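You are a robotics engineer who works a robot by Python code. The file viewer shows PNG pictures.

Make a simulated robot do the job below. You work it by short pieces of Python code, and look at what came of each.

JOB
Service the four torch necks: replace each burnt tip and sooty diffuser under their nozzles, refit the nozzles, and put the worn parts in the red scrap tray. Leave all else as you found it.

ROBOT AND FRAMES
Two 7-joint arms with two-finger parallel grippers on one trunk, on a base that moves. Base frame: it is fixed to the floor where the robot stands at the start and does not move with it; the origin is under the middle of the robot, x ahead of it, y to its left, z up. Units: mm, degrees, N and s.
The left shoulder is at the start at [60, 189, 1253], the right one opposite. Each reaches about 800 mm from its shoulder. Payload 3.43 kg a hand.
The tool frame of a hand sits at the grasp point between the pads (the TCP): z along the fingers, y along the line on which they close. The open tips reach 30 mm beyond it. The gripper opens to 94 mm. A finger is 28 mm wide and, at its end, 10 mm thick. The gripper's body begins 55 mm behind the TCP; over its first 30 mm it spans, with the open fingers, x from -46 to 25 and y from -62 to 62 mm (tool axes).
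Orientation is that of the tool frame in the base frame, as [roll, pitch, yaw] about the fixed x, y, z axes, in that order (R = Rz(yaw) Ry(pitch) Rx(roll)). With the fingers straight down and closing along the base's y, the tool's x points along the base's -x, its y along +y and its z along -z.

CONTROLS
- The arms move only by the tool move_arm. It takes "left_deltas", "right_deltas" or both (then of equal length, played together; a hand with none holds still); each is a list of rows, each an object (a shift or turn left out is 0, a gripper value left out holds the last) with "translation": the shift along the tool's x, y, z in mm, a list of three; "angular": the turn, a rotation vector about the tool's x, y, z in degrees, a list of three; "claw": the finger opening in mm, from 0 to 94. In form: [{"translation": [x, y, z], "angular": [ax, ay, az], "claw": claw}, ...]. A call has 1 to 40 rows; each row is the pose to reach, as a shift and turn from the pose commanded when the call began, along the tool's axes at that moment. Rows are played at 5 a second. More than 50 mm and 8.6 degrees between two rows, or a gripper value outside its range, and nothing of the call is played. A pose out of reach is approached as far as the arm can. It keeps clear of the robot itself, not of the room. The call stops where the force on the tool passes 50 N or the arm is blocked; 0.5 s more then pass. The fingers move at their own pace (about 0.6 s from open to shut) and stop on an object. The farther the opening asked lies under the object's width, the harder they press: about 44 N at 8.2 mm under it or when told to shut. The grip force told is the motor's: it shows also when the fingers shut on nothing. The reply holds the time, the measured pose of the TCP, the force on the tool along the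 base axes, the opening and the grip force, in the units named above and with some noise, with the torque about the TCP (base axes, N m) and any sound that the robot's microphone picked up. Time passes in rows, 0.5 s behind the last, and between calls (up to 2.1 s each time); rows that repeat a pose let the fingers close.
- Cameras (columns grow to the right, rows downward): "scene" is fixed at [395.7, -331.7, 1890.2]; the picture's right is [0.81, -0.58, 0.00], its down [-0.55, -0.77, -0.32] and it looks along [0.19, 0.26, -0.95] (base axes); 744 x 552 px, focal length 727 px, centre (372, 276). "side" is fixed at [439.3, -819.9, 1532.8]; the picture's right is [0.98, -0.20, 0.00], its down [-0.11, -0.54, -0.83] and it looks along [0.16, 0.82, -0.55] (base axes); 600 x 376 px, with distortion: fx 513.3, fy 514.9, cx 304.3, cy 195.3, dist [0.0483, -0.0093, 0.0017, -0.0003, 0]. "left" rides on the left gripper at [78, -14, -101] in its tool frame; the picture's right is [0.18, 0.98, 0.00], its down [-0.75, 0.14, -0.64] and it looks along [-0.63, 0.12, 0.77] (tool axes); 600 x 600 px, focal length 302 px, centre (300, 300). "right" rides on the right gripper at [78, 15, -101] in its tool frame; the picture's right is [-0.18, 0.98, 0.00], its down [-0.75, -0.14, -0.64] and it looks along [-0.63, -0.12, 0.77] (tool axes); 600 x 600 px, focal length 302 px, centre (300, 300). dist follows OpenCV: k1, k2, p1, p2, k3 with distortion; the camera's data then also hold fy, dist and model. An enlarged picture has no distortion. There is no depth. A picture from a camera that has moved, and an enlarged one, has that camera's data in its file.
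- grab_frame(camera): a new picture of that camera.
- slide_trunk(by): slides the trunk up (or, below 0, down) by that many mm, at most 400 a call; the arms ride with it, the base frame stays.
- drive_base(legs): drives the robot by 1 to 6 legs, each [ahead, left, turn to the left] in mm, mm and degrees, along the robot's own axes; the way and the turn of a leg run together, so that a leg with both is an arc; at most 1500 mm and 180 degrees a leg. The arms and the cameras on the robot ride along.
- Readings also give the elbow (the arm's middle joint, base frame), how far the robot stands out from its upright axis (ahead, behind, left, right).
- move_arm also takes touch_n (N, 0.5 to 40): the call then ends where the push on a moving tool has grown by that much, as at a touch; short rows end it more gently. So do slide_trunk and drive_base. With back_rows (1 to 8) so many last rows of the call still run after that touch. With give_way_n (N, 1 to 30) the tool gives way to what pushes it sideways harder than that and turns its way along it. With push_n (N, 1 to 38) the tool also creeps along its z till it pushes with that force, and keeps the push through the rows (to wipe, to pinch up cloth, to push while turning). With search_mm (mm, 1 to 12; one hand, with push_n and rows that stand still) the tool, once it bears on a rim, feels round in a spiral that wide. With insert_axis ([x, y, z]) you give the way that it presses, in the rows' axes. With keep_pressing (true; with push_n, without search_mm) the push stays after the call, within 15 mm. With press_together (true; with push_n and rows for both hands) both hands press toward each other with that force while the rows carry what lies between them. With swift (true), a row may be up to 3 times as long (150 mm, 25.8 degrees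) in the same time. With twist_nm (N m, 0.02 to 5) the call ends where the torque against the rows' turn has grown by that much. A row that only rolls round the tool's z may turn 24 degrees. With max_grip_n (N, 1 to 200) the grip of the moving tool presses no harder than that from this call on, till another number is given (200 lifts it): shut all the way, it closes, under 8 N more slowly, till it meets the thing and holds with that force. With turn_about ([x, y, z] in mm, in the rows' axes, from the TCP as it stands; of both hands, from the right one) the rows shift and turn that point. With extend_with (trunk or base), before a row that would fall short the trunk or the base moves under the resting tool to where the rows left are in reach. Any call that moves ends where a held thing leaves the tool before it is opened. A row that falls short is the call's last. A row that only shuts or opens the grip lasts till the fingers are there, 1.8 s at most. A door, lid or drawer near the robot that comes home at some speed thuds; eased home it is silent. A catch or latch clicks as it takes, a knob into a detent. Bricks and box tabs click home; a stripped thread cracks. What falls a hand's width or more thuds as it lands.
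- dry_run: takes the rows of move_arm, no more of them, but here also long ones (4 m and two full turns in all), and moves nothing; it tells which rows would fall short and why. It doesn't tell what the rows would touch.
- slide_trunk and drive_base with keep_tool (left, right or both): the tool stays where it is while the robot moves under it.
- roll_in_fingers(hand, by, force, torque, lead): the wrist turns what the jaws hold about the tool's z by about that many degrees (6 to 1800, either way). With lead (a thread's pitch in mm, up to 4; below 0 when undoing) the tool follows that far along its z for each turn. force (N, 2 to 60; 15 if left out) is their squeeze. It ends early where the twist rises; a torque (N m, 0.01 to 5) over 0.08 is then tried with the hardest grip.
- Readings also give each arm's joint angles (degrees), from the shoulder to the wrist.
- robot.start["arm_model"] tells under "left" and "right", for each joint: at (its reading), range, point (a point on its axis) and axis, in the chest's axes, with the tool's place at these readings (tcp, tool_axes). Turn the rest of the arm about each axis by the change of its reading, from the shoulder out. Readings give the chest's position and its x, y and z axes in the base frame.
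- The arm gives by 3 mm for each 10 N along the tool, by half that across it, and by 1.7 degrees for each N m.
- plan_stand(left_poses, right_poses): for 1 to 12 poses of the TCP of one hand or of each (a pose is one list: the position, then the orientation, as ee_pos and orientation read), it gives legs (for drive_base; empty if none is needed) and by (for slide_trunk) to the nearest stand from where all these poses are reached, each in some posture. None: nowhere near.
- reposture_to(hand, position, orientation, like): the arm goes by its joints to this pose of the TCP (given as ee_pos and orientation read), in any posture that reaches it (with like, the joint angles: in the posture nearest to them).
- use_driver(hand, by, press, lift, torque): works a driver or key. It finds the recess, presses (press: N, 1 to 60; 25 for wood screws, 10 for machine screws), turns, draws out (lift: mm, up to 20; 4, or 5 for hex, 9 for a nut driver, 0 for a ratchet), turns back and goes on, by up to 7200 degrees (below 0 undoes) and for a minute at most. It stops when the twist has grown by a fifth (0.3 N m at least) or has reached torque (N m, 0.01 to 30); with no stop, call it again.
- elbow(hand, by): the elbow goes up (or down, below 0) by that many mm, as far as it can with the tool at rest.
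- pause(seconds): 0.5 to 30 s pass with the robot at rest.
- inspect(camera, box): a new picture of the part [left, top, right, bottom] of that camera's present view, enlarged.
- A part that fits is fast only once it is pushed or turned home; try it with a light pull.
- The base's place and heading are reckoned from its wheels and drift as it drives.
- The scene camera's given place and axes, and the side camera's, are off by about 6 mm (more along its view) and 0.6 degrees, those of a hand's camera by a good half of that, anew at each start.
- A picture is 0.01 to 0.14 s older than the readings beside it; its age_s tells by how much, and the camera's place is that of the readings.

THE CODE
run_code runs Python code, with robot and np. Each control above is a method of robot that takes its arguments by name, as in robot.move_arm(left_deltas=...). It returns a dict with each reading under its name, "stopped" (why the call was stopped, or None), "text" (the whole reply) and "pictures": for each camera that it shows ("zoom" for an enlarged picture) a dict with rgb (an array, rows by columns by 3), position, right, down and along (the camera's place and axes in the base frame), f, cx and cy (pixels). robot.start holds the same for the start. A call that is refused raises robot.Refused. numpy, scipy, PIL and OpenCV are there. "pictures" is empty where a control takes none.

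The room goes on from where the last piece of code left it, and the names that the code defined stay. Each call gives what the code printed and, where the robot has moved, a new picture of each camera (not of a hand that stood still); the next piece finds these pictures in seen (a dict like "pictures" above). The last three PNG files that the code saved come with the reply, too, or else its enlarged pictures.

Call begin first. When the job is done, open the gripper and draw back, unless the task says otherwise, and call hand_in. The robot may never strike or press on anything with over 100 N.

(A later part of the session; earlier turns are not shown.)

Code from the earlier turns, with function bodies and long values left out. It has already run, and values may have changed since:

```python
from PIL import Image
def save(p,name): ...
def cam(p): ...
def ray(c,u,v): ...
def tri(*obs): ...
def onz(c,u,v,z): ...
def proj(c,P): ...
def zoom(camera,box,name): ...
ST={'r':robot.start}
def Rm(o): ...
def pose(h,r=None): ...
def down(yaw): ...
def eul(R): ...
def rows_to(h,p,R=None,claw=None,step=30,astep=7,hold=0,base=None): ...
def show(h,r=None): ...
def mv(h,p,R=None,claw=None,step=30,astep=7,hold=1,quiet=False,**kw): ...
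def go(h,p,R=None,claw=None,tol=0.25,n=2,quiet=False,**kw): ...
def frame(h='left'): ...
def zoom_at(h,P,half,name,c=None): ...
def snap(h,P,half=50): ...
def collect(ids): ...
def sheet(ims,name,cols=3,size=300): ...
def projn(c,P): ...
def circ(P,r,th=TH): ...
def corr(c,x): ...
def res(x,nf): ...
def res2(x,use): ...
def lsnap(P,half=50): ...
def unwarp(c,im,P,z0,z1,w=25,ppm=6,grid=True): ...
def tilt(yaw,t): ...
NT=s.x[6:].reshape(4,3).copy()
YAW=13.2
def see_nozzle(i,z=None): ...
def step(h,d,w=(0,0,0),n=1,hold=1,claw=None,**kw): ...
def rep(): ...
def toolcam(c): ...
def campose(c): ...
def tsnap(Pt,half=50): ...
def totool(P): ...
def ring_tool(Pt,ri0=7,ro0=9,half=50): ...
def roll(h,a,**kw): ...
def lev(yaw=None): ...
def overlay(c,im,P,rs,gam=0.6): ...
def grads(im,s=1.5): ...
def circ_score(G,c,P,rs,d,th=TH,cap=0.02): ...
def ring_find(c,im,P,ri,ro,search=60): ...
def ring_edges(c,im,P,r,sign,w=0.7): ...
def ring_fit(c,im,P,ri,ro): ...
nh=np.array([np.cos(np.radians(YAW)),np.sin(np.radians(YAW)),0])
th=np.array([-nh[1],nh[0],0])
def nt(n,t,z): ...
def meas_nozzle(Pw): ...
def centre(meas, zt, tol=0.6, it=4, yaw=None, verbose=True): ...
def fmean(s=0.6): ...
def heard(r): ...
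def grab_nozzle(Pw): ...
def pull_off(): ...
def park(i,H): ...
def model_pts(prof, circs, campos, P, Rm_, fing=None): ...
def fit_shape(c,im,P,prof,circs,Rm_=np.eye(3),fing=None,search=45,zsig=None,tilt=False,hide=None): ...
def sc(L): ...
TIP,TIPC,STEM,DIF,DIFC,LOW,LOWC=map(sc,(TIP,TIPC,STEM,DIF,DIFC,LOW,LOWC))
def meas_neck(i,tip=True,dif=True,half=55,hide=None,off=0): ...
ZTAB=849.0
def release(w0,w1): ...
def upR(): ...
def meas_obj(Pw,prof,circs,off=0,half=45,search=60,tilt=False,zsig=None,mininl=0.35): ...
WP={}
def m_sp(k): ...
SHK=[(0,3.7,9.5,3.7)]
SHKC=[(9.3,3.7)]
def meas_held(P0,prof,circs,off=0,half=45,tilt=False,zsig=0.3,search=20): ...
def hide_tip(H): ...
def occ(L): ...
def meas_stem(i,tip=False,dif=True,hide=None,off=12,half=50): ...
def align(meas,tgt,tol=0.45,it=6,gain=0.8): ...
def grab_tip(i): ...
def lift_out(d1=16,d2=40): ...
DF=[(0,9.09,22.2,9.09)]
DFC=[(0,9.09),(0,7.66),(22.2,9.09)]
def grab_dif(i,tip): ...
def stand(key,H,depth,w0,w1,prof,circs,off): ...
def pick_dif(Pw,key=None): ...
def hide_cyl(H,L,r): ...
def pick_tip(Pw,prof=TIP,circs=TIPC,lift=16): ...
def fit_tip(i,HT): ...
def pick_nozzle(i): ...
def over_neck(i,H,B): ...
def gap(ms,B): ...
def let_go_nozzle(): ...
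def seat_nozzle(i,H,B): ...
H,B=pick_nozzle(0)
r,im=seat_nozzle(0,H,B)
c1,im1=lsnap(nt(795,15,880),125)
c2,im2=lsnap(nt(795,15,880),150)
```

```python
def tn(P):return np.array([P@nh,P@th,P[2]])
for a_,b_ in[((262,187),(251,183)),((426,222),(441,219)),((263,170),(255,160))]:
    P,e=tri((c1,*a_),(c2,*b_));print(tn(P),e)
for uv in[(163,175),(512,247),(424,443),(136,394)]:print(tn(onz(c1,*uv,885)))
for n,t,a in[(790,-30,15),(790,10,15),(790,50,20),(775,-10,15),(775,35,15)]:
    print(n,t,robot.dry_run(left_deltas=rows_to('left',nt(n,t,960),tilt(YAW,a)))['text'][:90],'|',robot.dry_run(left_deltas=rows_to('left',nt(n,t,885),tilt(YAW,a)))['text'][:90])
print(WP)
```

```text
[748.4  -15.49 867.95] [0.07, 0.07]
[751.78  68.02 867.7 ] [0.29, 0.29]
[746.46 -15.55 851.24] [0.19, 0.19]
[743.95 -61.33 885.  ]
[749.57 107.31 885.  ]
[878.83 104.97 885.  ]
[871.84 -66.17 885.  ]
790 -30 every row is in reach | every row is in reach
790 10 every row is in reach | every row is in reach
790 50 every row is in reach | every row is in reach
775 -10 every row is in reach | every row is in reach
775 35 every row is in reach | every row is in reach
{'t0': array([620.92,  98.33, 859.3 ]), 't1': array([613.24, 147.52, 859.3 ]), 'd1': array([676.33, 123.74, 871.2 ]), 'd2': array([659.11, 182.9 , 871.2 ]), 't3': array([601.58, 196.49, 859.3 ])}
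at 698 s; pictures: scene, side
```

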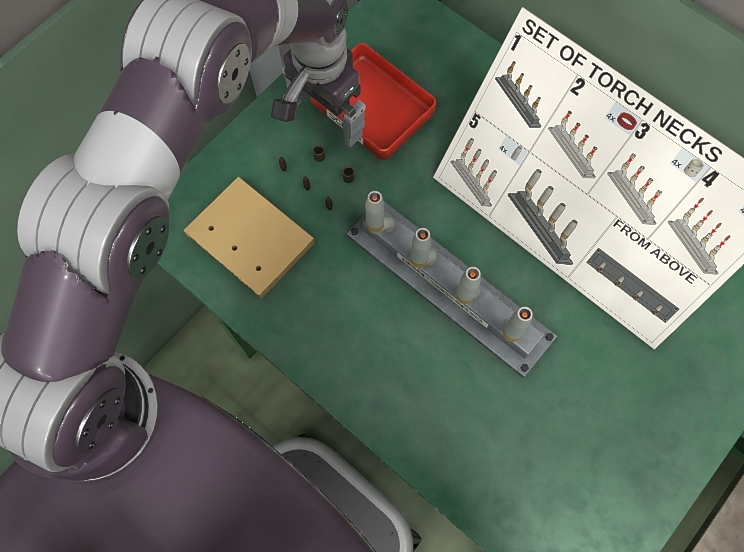

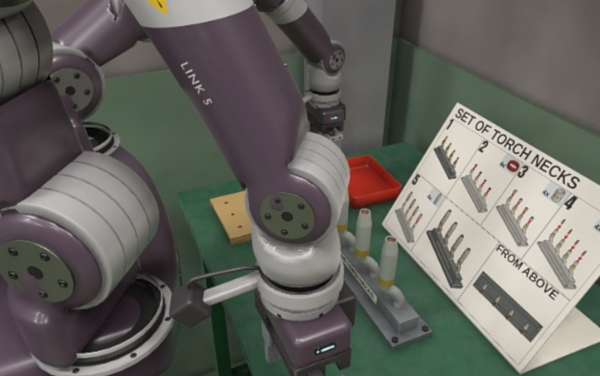

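```python
DROP={'d1':(820,-8,25),'d2':(815,48,28),'t0':(787,-8,15),'t1':(787,20,17),'t3':(787,48,20)}
for k,(n,t,a) in DROP.items():
    print(k,robot.dry_run(left_deltas=rows_to('left',nt(n,t,960),tilt(YAW,a)))['text'][:90],'|',robot.dry_run(left_deltas=rows_to('left',nt(n,t,882),tilt(YAW,a)))['text'][:90])
def scrap(key,depth,rad,w0,w1):
    n,t,a=DROP[key];s_,c_=np.sin(np.radians(a)),np.cos(np.radians(a))
    zt=ZTAB+3+depth*c_+rad*s_
    p,R=pose('left');mv('left',[p[0],p[1],975],down(YAW),quiet=True)
    mv('left',nt(n,t,965),tilt(YAW,a),hold=2,quiet=True)
    r=mv('left',nt(n,t,zt+12),tilt(YAW,a),step=10,touch_n=3);assert not r['stopped']
    r=step('left',[0,0,-18],n=16,hold=1,touch_n=2.5);show('left');print('expected',zt);assert r['stopped']
    release(w0,w1);print(heard(ST['r']))
    r=step('left',[0,0,80],n=5,hold=1,touch_n=5);print(heard(r))
def grab_worn(key):
    Pw=WP[key].copy();dif=key[0]=='d'
    prof,circs,off,zt,w,g=(DF,DFC,10,14,28,15) if dif else (TIP+SHK,TIPC+SHKC,-8,33.5,24,25)
    mv('left',[Pw[0],Pw[1],965],down(YAW),claw=w,hold=2,quiet=True)
    m=lambda:meas_obj(Pw,prof,circs,off=off,mininl=0.3)
    centre(m,zt+(28 if dif else 34),tol=1.2,it=1)
    centre(m,zt,tol=0.9,it=2)
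    step('left',[0,0,0],hold=6,claw=0,max_grip_n=g);show('left')
    r=step('left',[0,0,12],n=4,hold=1,touch_n=6);assert not r['stopped'] and ST['r']['left_width']>8
grab_worn('d1');scrap('d1',36.3,9.1,22,28)
```

```text
d1 every row is in reach | every row is in reach
d2 every row is in reach | every row is in reach
t0 every row is in reach | every row is in reach
t1 every row is in reach | every row is in reach
t3 every row is in reach | every row is in reach
  off [-0.05  1.16 49.92]
  off [ 2.16 -1.31 28.16]
  off [-0.37 -0.16  1.49]
left t 706.3 p [677.5, 123.4, 887.1] o [179.9, 0.0, -166.9] F [0.0, -0.7, -0.2] T [-0.01, 0.0, 0.01] w 17.4 g 12.3 stop None
left t 713.3 p [799.2, 180.0, 900.2] o [-179.7, 24.9, -166.7] F [-0.1, -0.3, -0.1] T [0.01, 0.04, 0.03] w 17.4 g 12.4 stop None
left t 716.2 p [798.9, 179.3, 890.7] o [-179.7, 25.1, -166.7] F [-0.7, 0.1, 1.2] T [0.04, 0.05, 0.01] w 17.4 g 12.0 stop stopped in row 12 (left hand): the force on the tool changed by as much as was asked; the commanded pose now lies on the row's line, as far along as the tool got
expected 888.7447988512707
[]
[]
at 721 s; pictures: scene, left, side, 923_zoom.png, 925_zoom.png, 927_zoom.png
```

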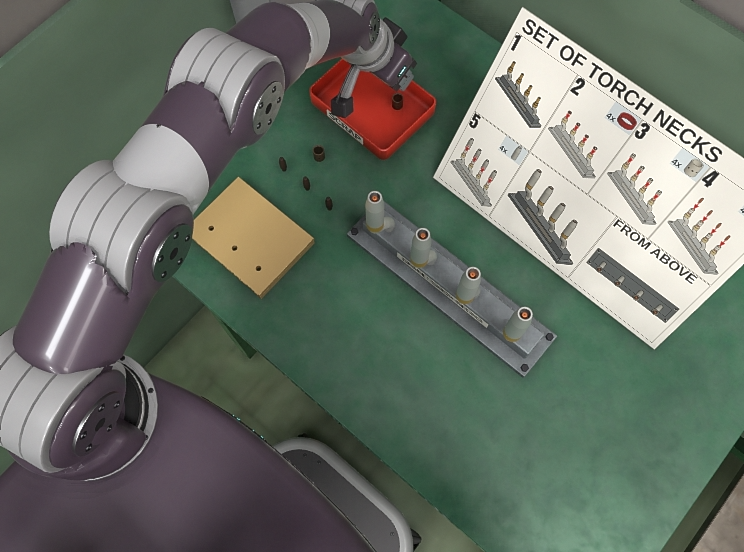

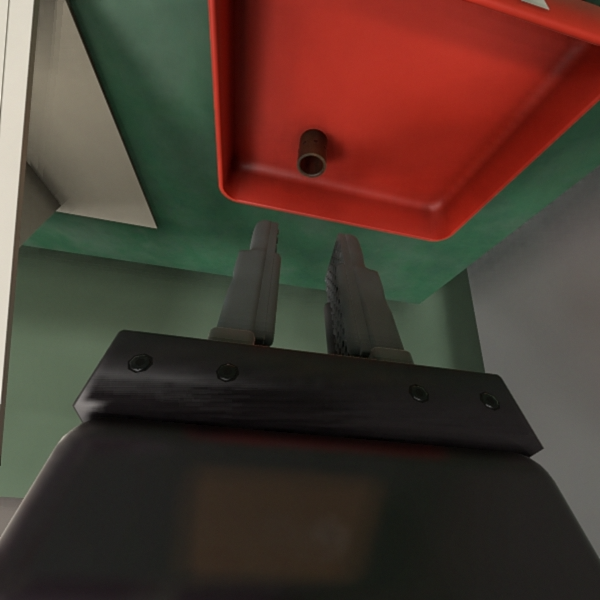

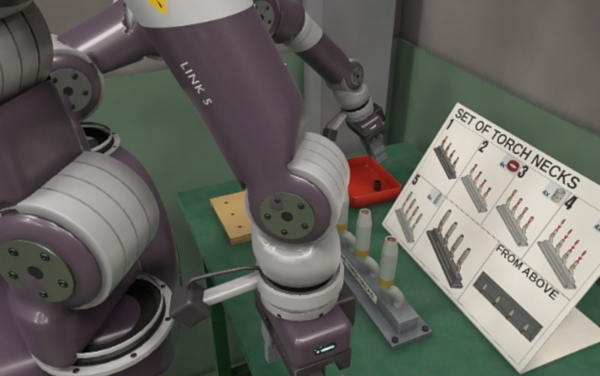

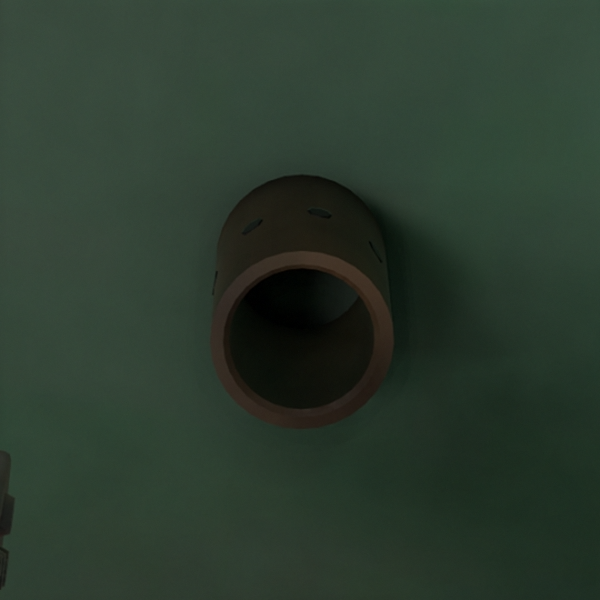

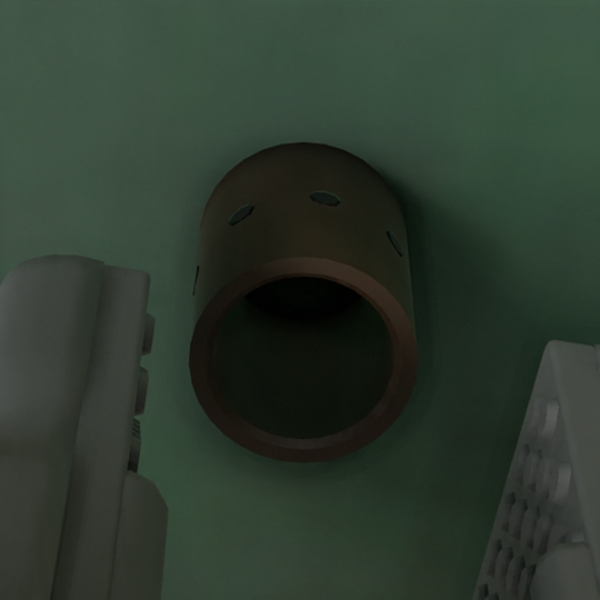

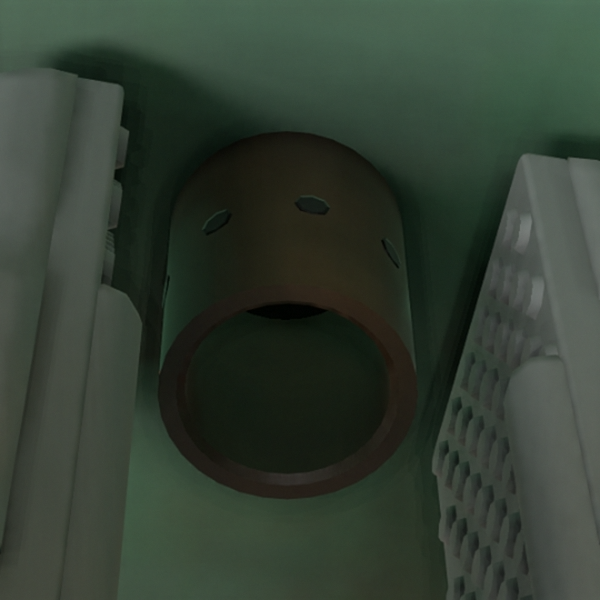

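```python
grab_worn('d2');scrap('d2',36.3,9.1,22,28)
grab_worn('t0');scrap('t0',44,3.5,14,20)
c,im=frame();Image.fromarray(im).save('a.png')
```

```text
off [-0.59 -2.35 47.88]
  off [-0.56 -0.68 30.44]
  off [-0.95  0.27  0.02]
left t 731.1 p [659.8, 181.5, 884.9] o [-179.9, -0.5, -166.7] F [0.2, 0.0, -0.3] T [-0.01, -0.02, -0.02] w 17.8 g 12.8 stop None
left t 738.5 p [782.6, 232.6, 899.5] o [-179.8, 28.3, -166.6] F [-0.6, 0.3, -0.2] T [0.01, -0.01, -0.03] w 17.8 g 12.2 stop None
left t 741.5 p [781.9, 232.7, 888.9] o [-179.8, 28.3, -166.6] F [-0.6, 0.9, 0.9] T [0.0, -0.01, 0.02] w 17.8 g 12.1 stop stopped in row 12 (left hand): the force on the tool changed by as much as was asked; the commanded pose now lies on the row's line, as far along as the tool got
expected 888.3231888421307
[]
[]
  off [-0.14 -0.43 38.75]
  off [-0.88 -0.44 35.37]
  off [ 1.02 -0.34 -1.67]
left t 756.1 p [620.9, 97.8, 892.2] o [179.9, -0.1, -166.8] F [0.4, -0.8, 0.6] T [0.02, -0.04, 0.0] w 9.7 g 21.9 stop None
left t 763.0 p [768.9, 171.3, 906.0] o [-179.8, 15.2, -166.6] F [0.5, -0.7, -0.9] T [-0.01, 0.02, -0.01] w 9.7 g 22.4 stop None
left t 765.8 p [768.8, 172.6, 896.5] o [-179.8, 15.3, -166.6] F [0.8, 0.0, 0.4] T [-0.02, -0.02, 0.01] w 9.7 g 21.9 stop stopped in row 12 (left hand): the force on the tool changed by as much as was asked; the commanded pose now lies on the row's line, as far along as the tool got
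expected 895.4066030145779
[]
[]
at 771 s; pictures: scene, left, side, a.png
```

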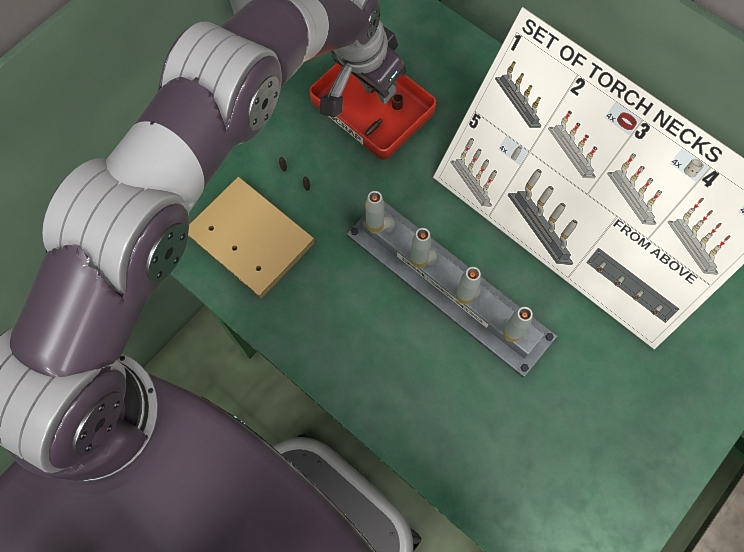

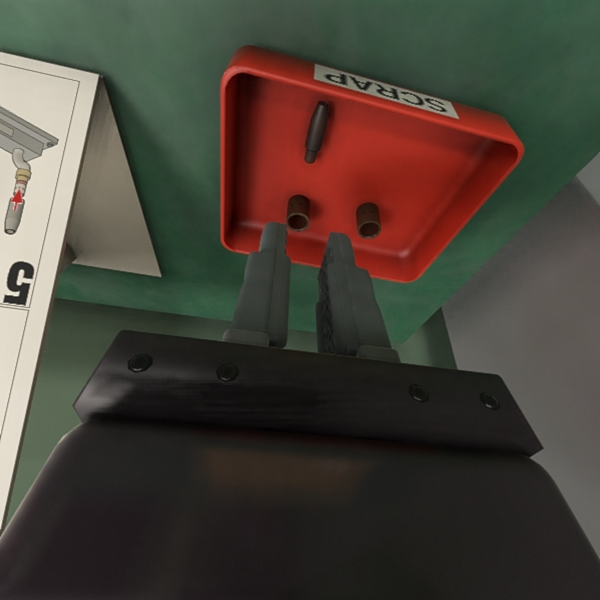

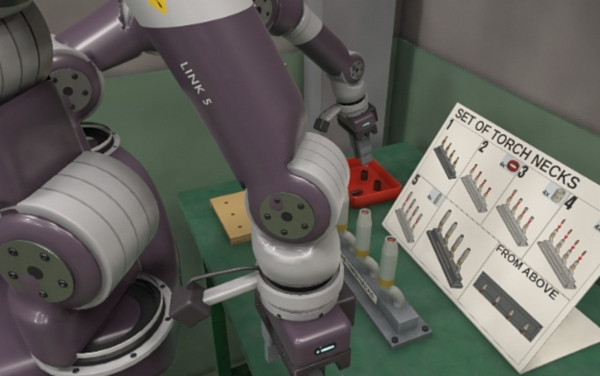

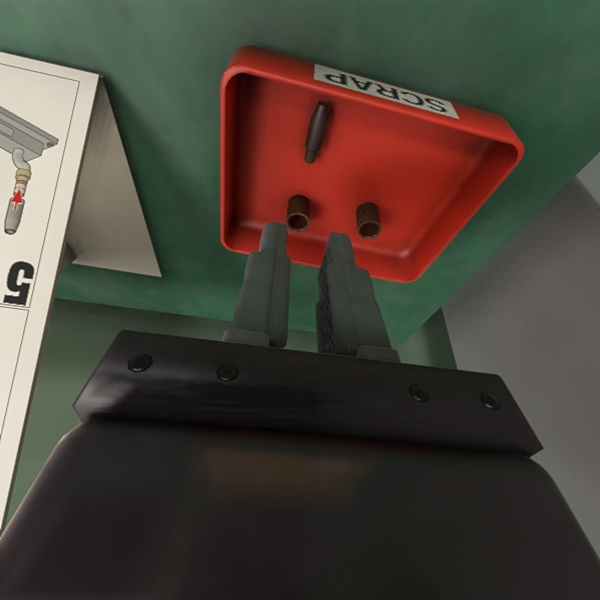

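```python
DROP['t1']=(788,22,17);DROP['t3']=(787,52,20)
grab_worn('t1');scrap('t1',44,3.5,14,20)
grab_worn('t3');scrap('t3',44,3.5,14,20)
c,im=frame();Image.fromarray(im).save('a.png')
```

```text
off [ 2.48 -1.38 35.29]
  off [-1.06 -0.04 36.04]
  off [ 0.47  0.96 -0.61]
left t 779.8 p [612.3, 147.3, 892.2] o [-179.8, -0.1, -166.8] F [-0.3, 0.0, 0.2] T [-0.02, 0.01, -0.02] w 9.2 g 23.3 stop None
left t 787.0 p [760.6, 199.9, 903.6] o [180.0, 17.3, -166.7] F [-1.1, 0.1, -0.3] T [0.01, 0.02, -0.01] w 9.2 g 23.3 stop None
left t 790.0 p [760.7, 199.9, 894.9] o [180.0, 17.3, -166.7] F [1.0, -0.8, 0.6] T [-0.02, -0.04, -0.02] w 9.2 g 22.8 stop stopped in row 13 (left hand): the force on the tool changed by as much as was asked; the commanded pose now lies on the row's line, as far along as the tool got
expected 895.1007102289032
[]
[]
  off [ 0.74  1.28 39.93]
  off [ 0.9  -1.32 34.37]
  off [-0.18  0.42 -0.68]
left t 803.5 p [600.2, 197.4, 892.0] o [-179.8, 0.1, -166.6] F [-0.9, -0.1, -0.4] T [0.03, -0.02, 0.02] w 9.8 g 23.0 stop None
left t 810.9 p [752.6, 229.9, 907.0] o [179.9, 20.2, -166.8] F [0.5, -0.1, 0.6] T [0.02, -0.04, 0.01] w 9.8 g 22.9 stop None
left t 814.1 p [753.5, 231.7, 894.3] o [179.8, 20.3, -166.8] F [-0.6, -0.6, 0.5] T [0.0, -0.03, -0.02] w 9.8 g 23.0 stop stopped in row 13 (left hand): the force on the tool changed by as much as was asked; the commanded pose now lies on the row's line, as far along as the tool got
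expected 894.5435458162198
[]
[]
at 819 s; pictures: scene, left, side, a.png
```

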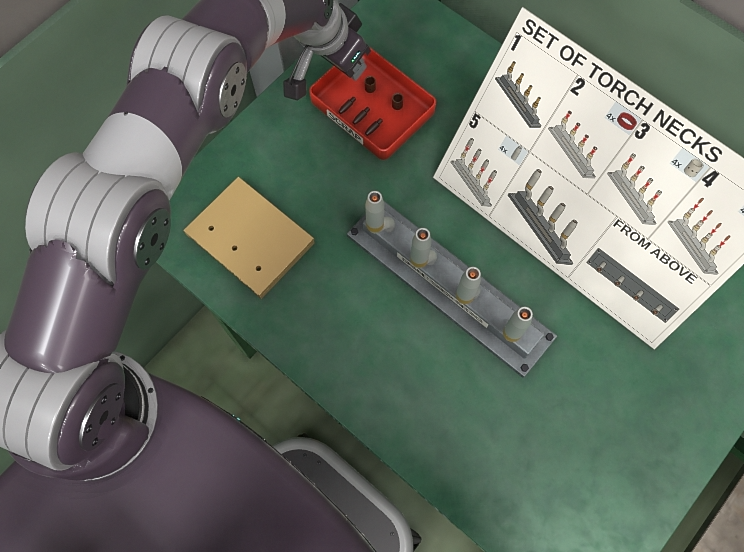

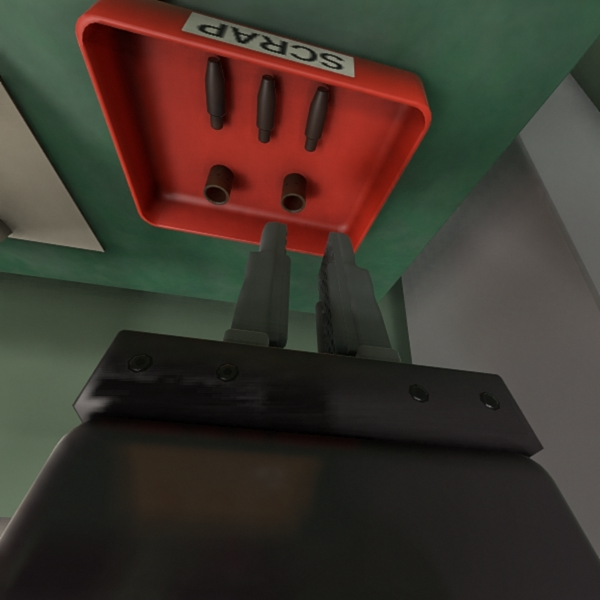

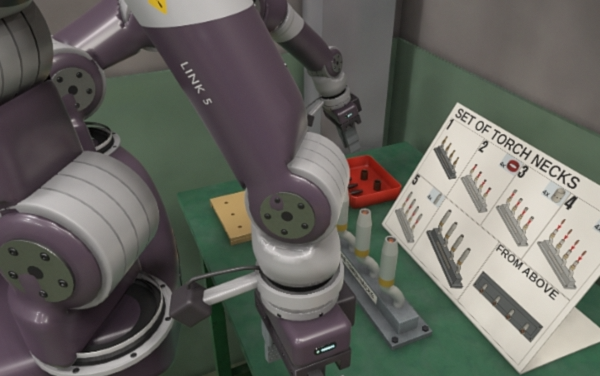

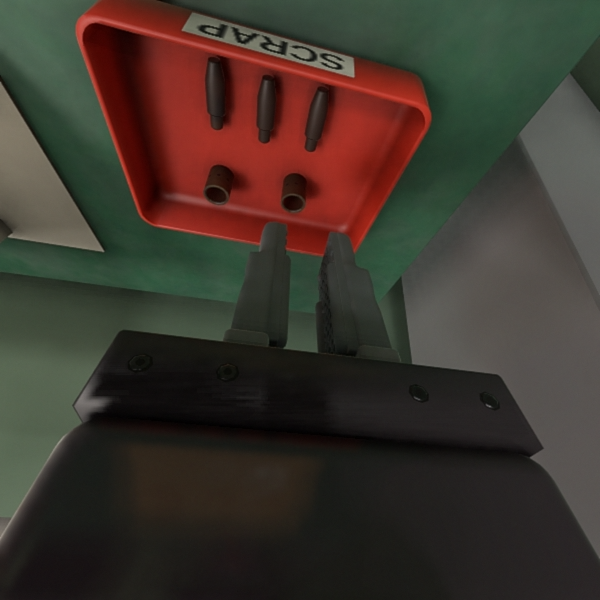

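```python
mv('left',nt(660,0,1120),down(YAW),claw=94,quiet=True)
mv('left',[600,-130,1125],down(YAW),quiet=True)
mv('left',[609,-131,1100],tilt(13.2,25),hold=4)
outs=[]
for i in range(4):
    c,im=lsnap(NT[i]-[0,0,42],72)
    outs.append(unwarp(c,im,NT[i],940,1055,w=20,ppm=7))
Image.fromarray(np.hstack(outs)).save('a.png')
mv('left',[560,-60,1150],down(YAW),quiet=True)
mv('left',[500,40,1180],down(YAW),claw=94,hold=3)
r=robot.pause(seconds=2);ST['r']=r;show('left');show('right')
zoom('scene',[290,30,570,385],'b')
```

```text
left t 827.2 p [608.9, -129.4, 1098.3] o [179.7, 24.5, -166.6] F [0.4, 0.9, 0.8] T [0.02, -0.01, 0.02] w 93.7 g 0.1 stop None
left t 830.4 p [500.5, 39.8, 1179.6] o [-180.0, 0.1, -167.0] F [0.5, 0.0, -0.6] T [0.0, -0.02, -0.01] w 93.7 g 0.0 stop None
left t 832.4 p [500.2, 39.9, 1179.5] o [-180.0, 0.1, -167.0] F [-0.4, 0.8, -0.4] T [0.01, -0.02, 0.03] w 93.7 g 0.1 stop None
right t 832.4 p [498.7, -519.6, 1130.2] o [179.9, -0.2, -166.3] F [0.3, -0.3, 0.3] T [-0.01, 0.03, -0.01] w 94.0 g 0.1 stop None
at 832 s; pictures: scene, left, side, a.png, b.png
```

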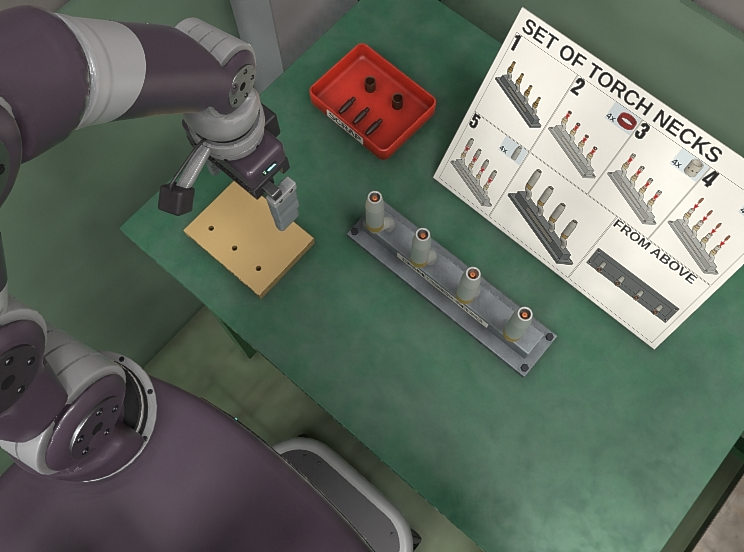

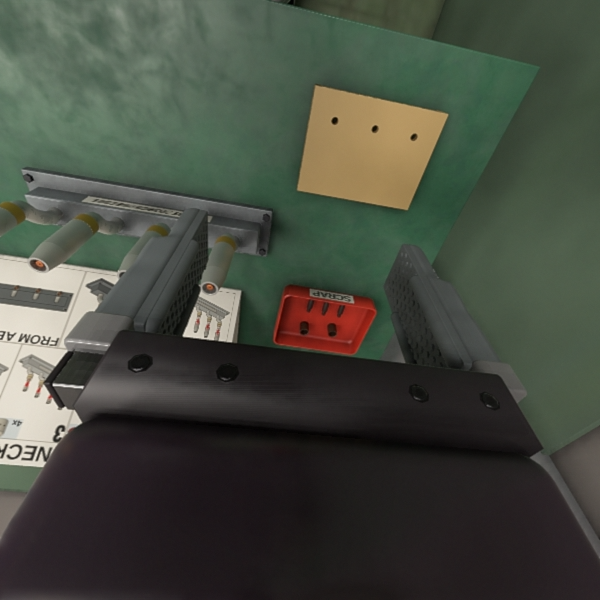

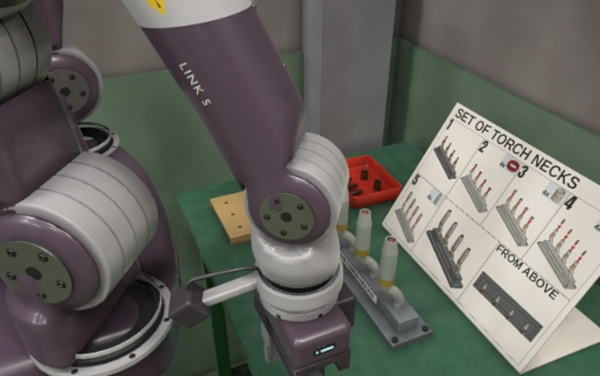

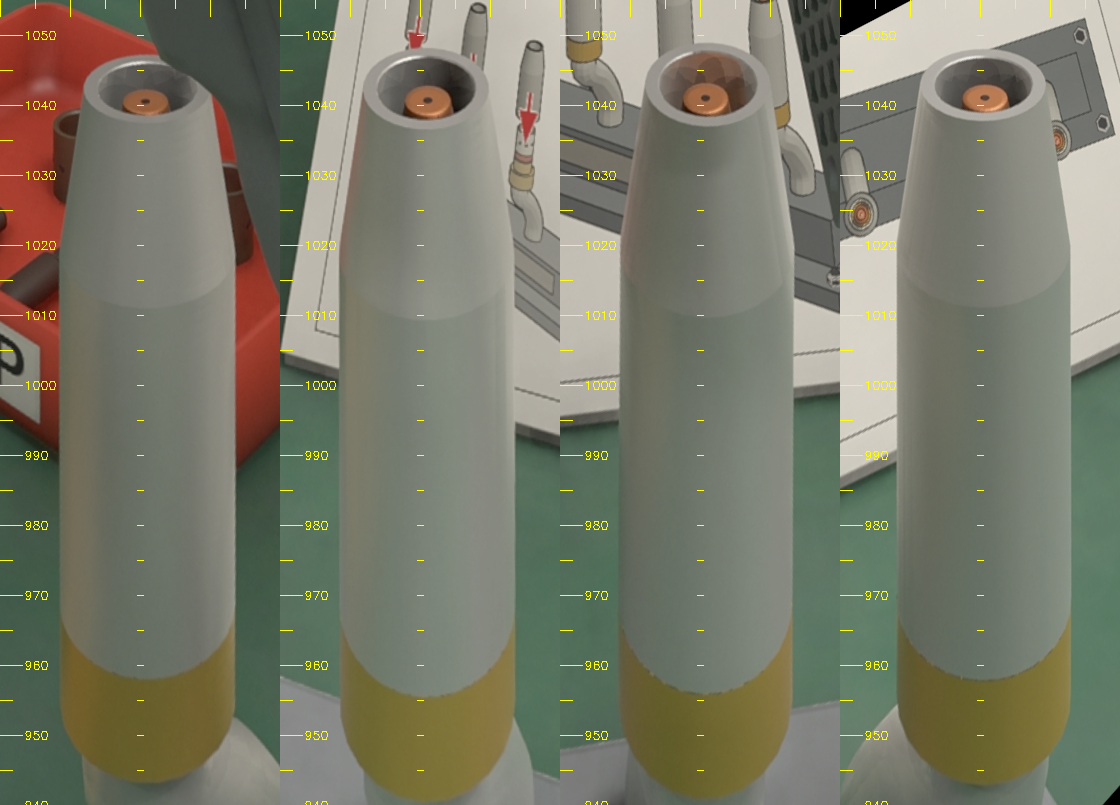

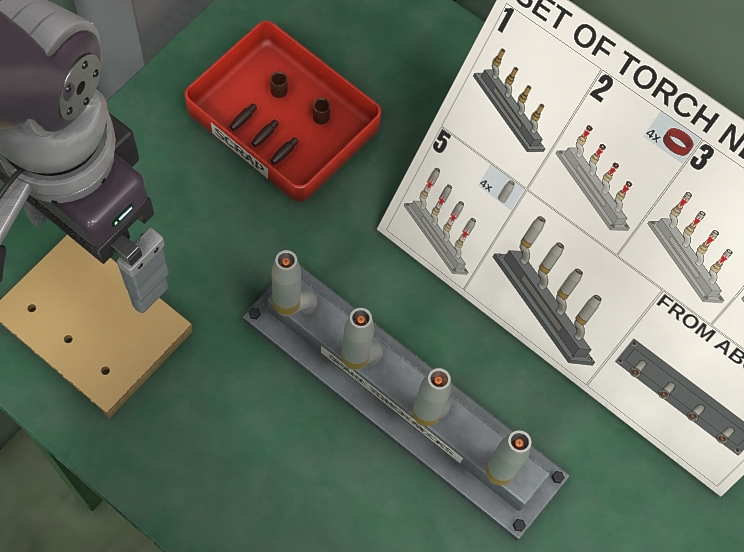

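Request:
hand_in()

```text
Handed in.
```

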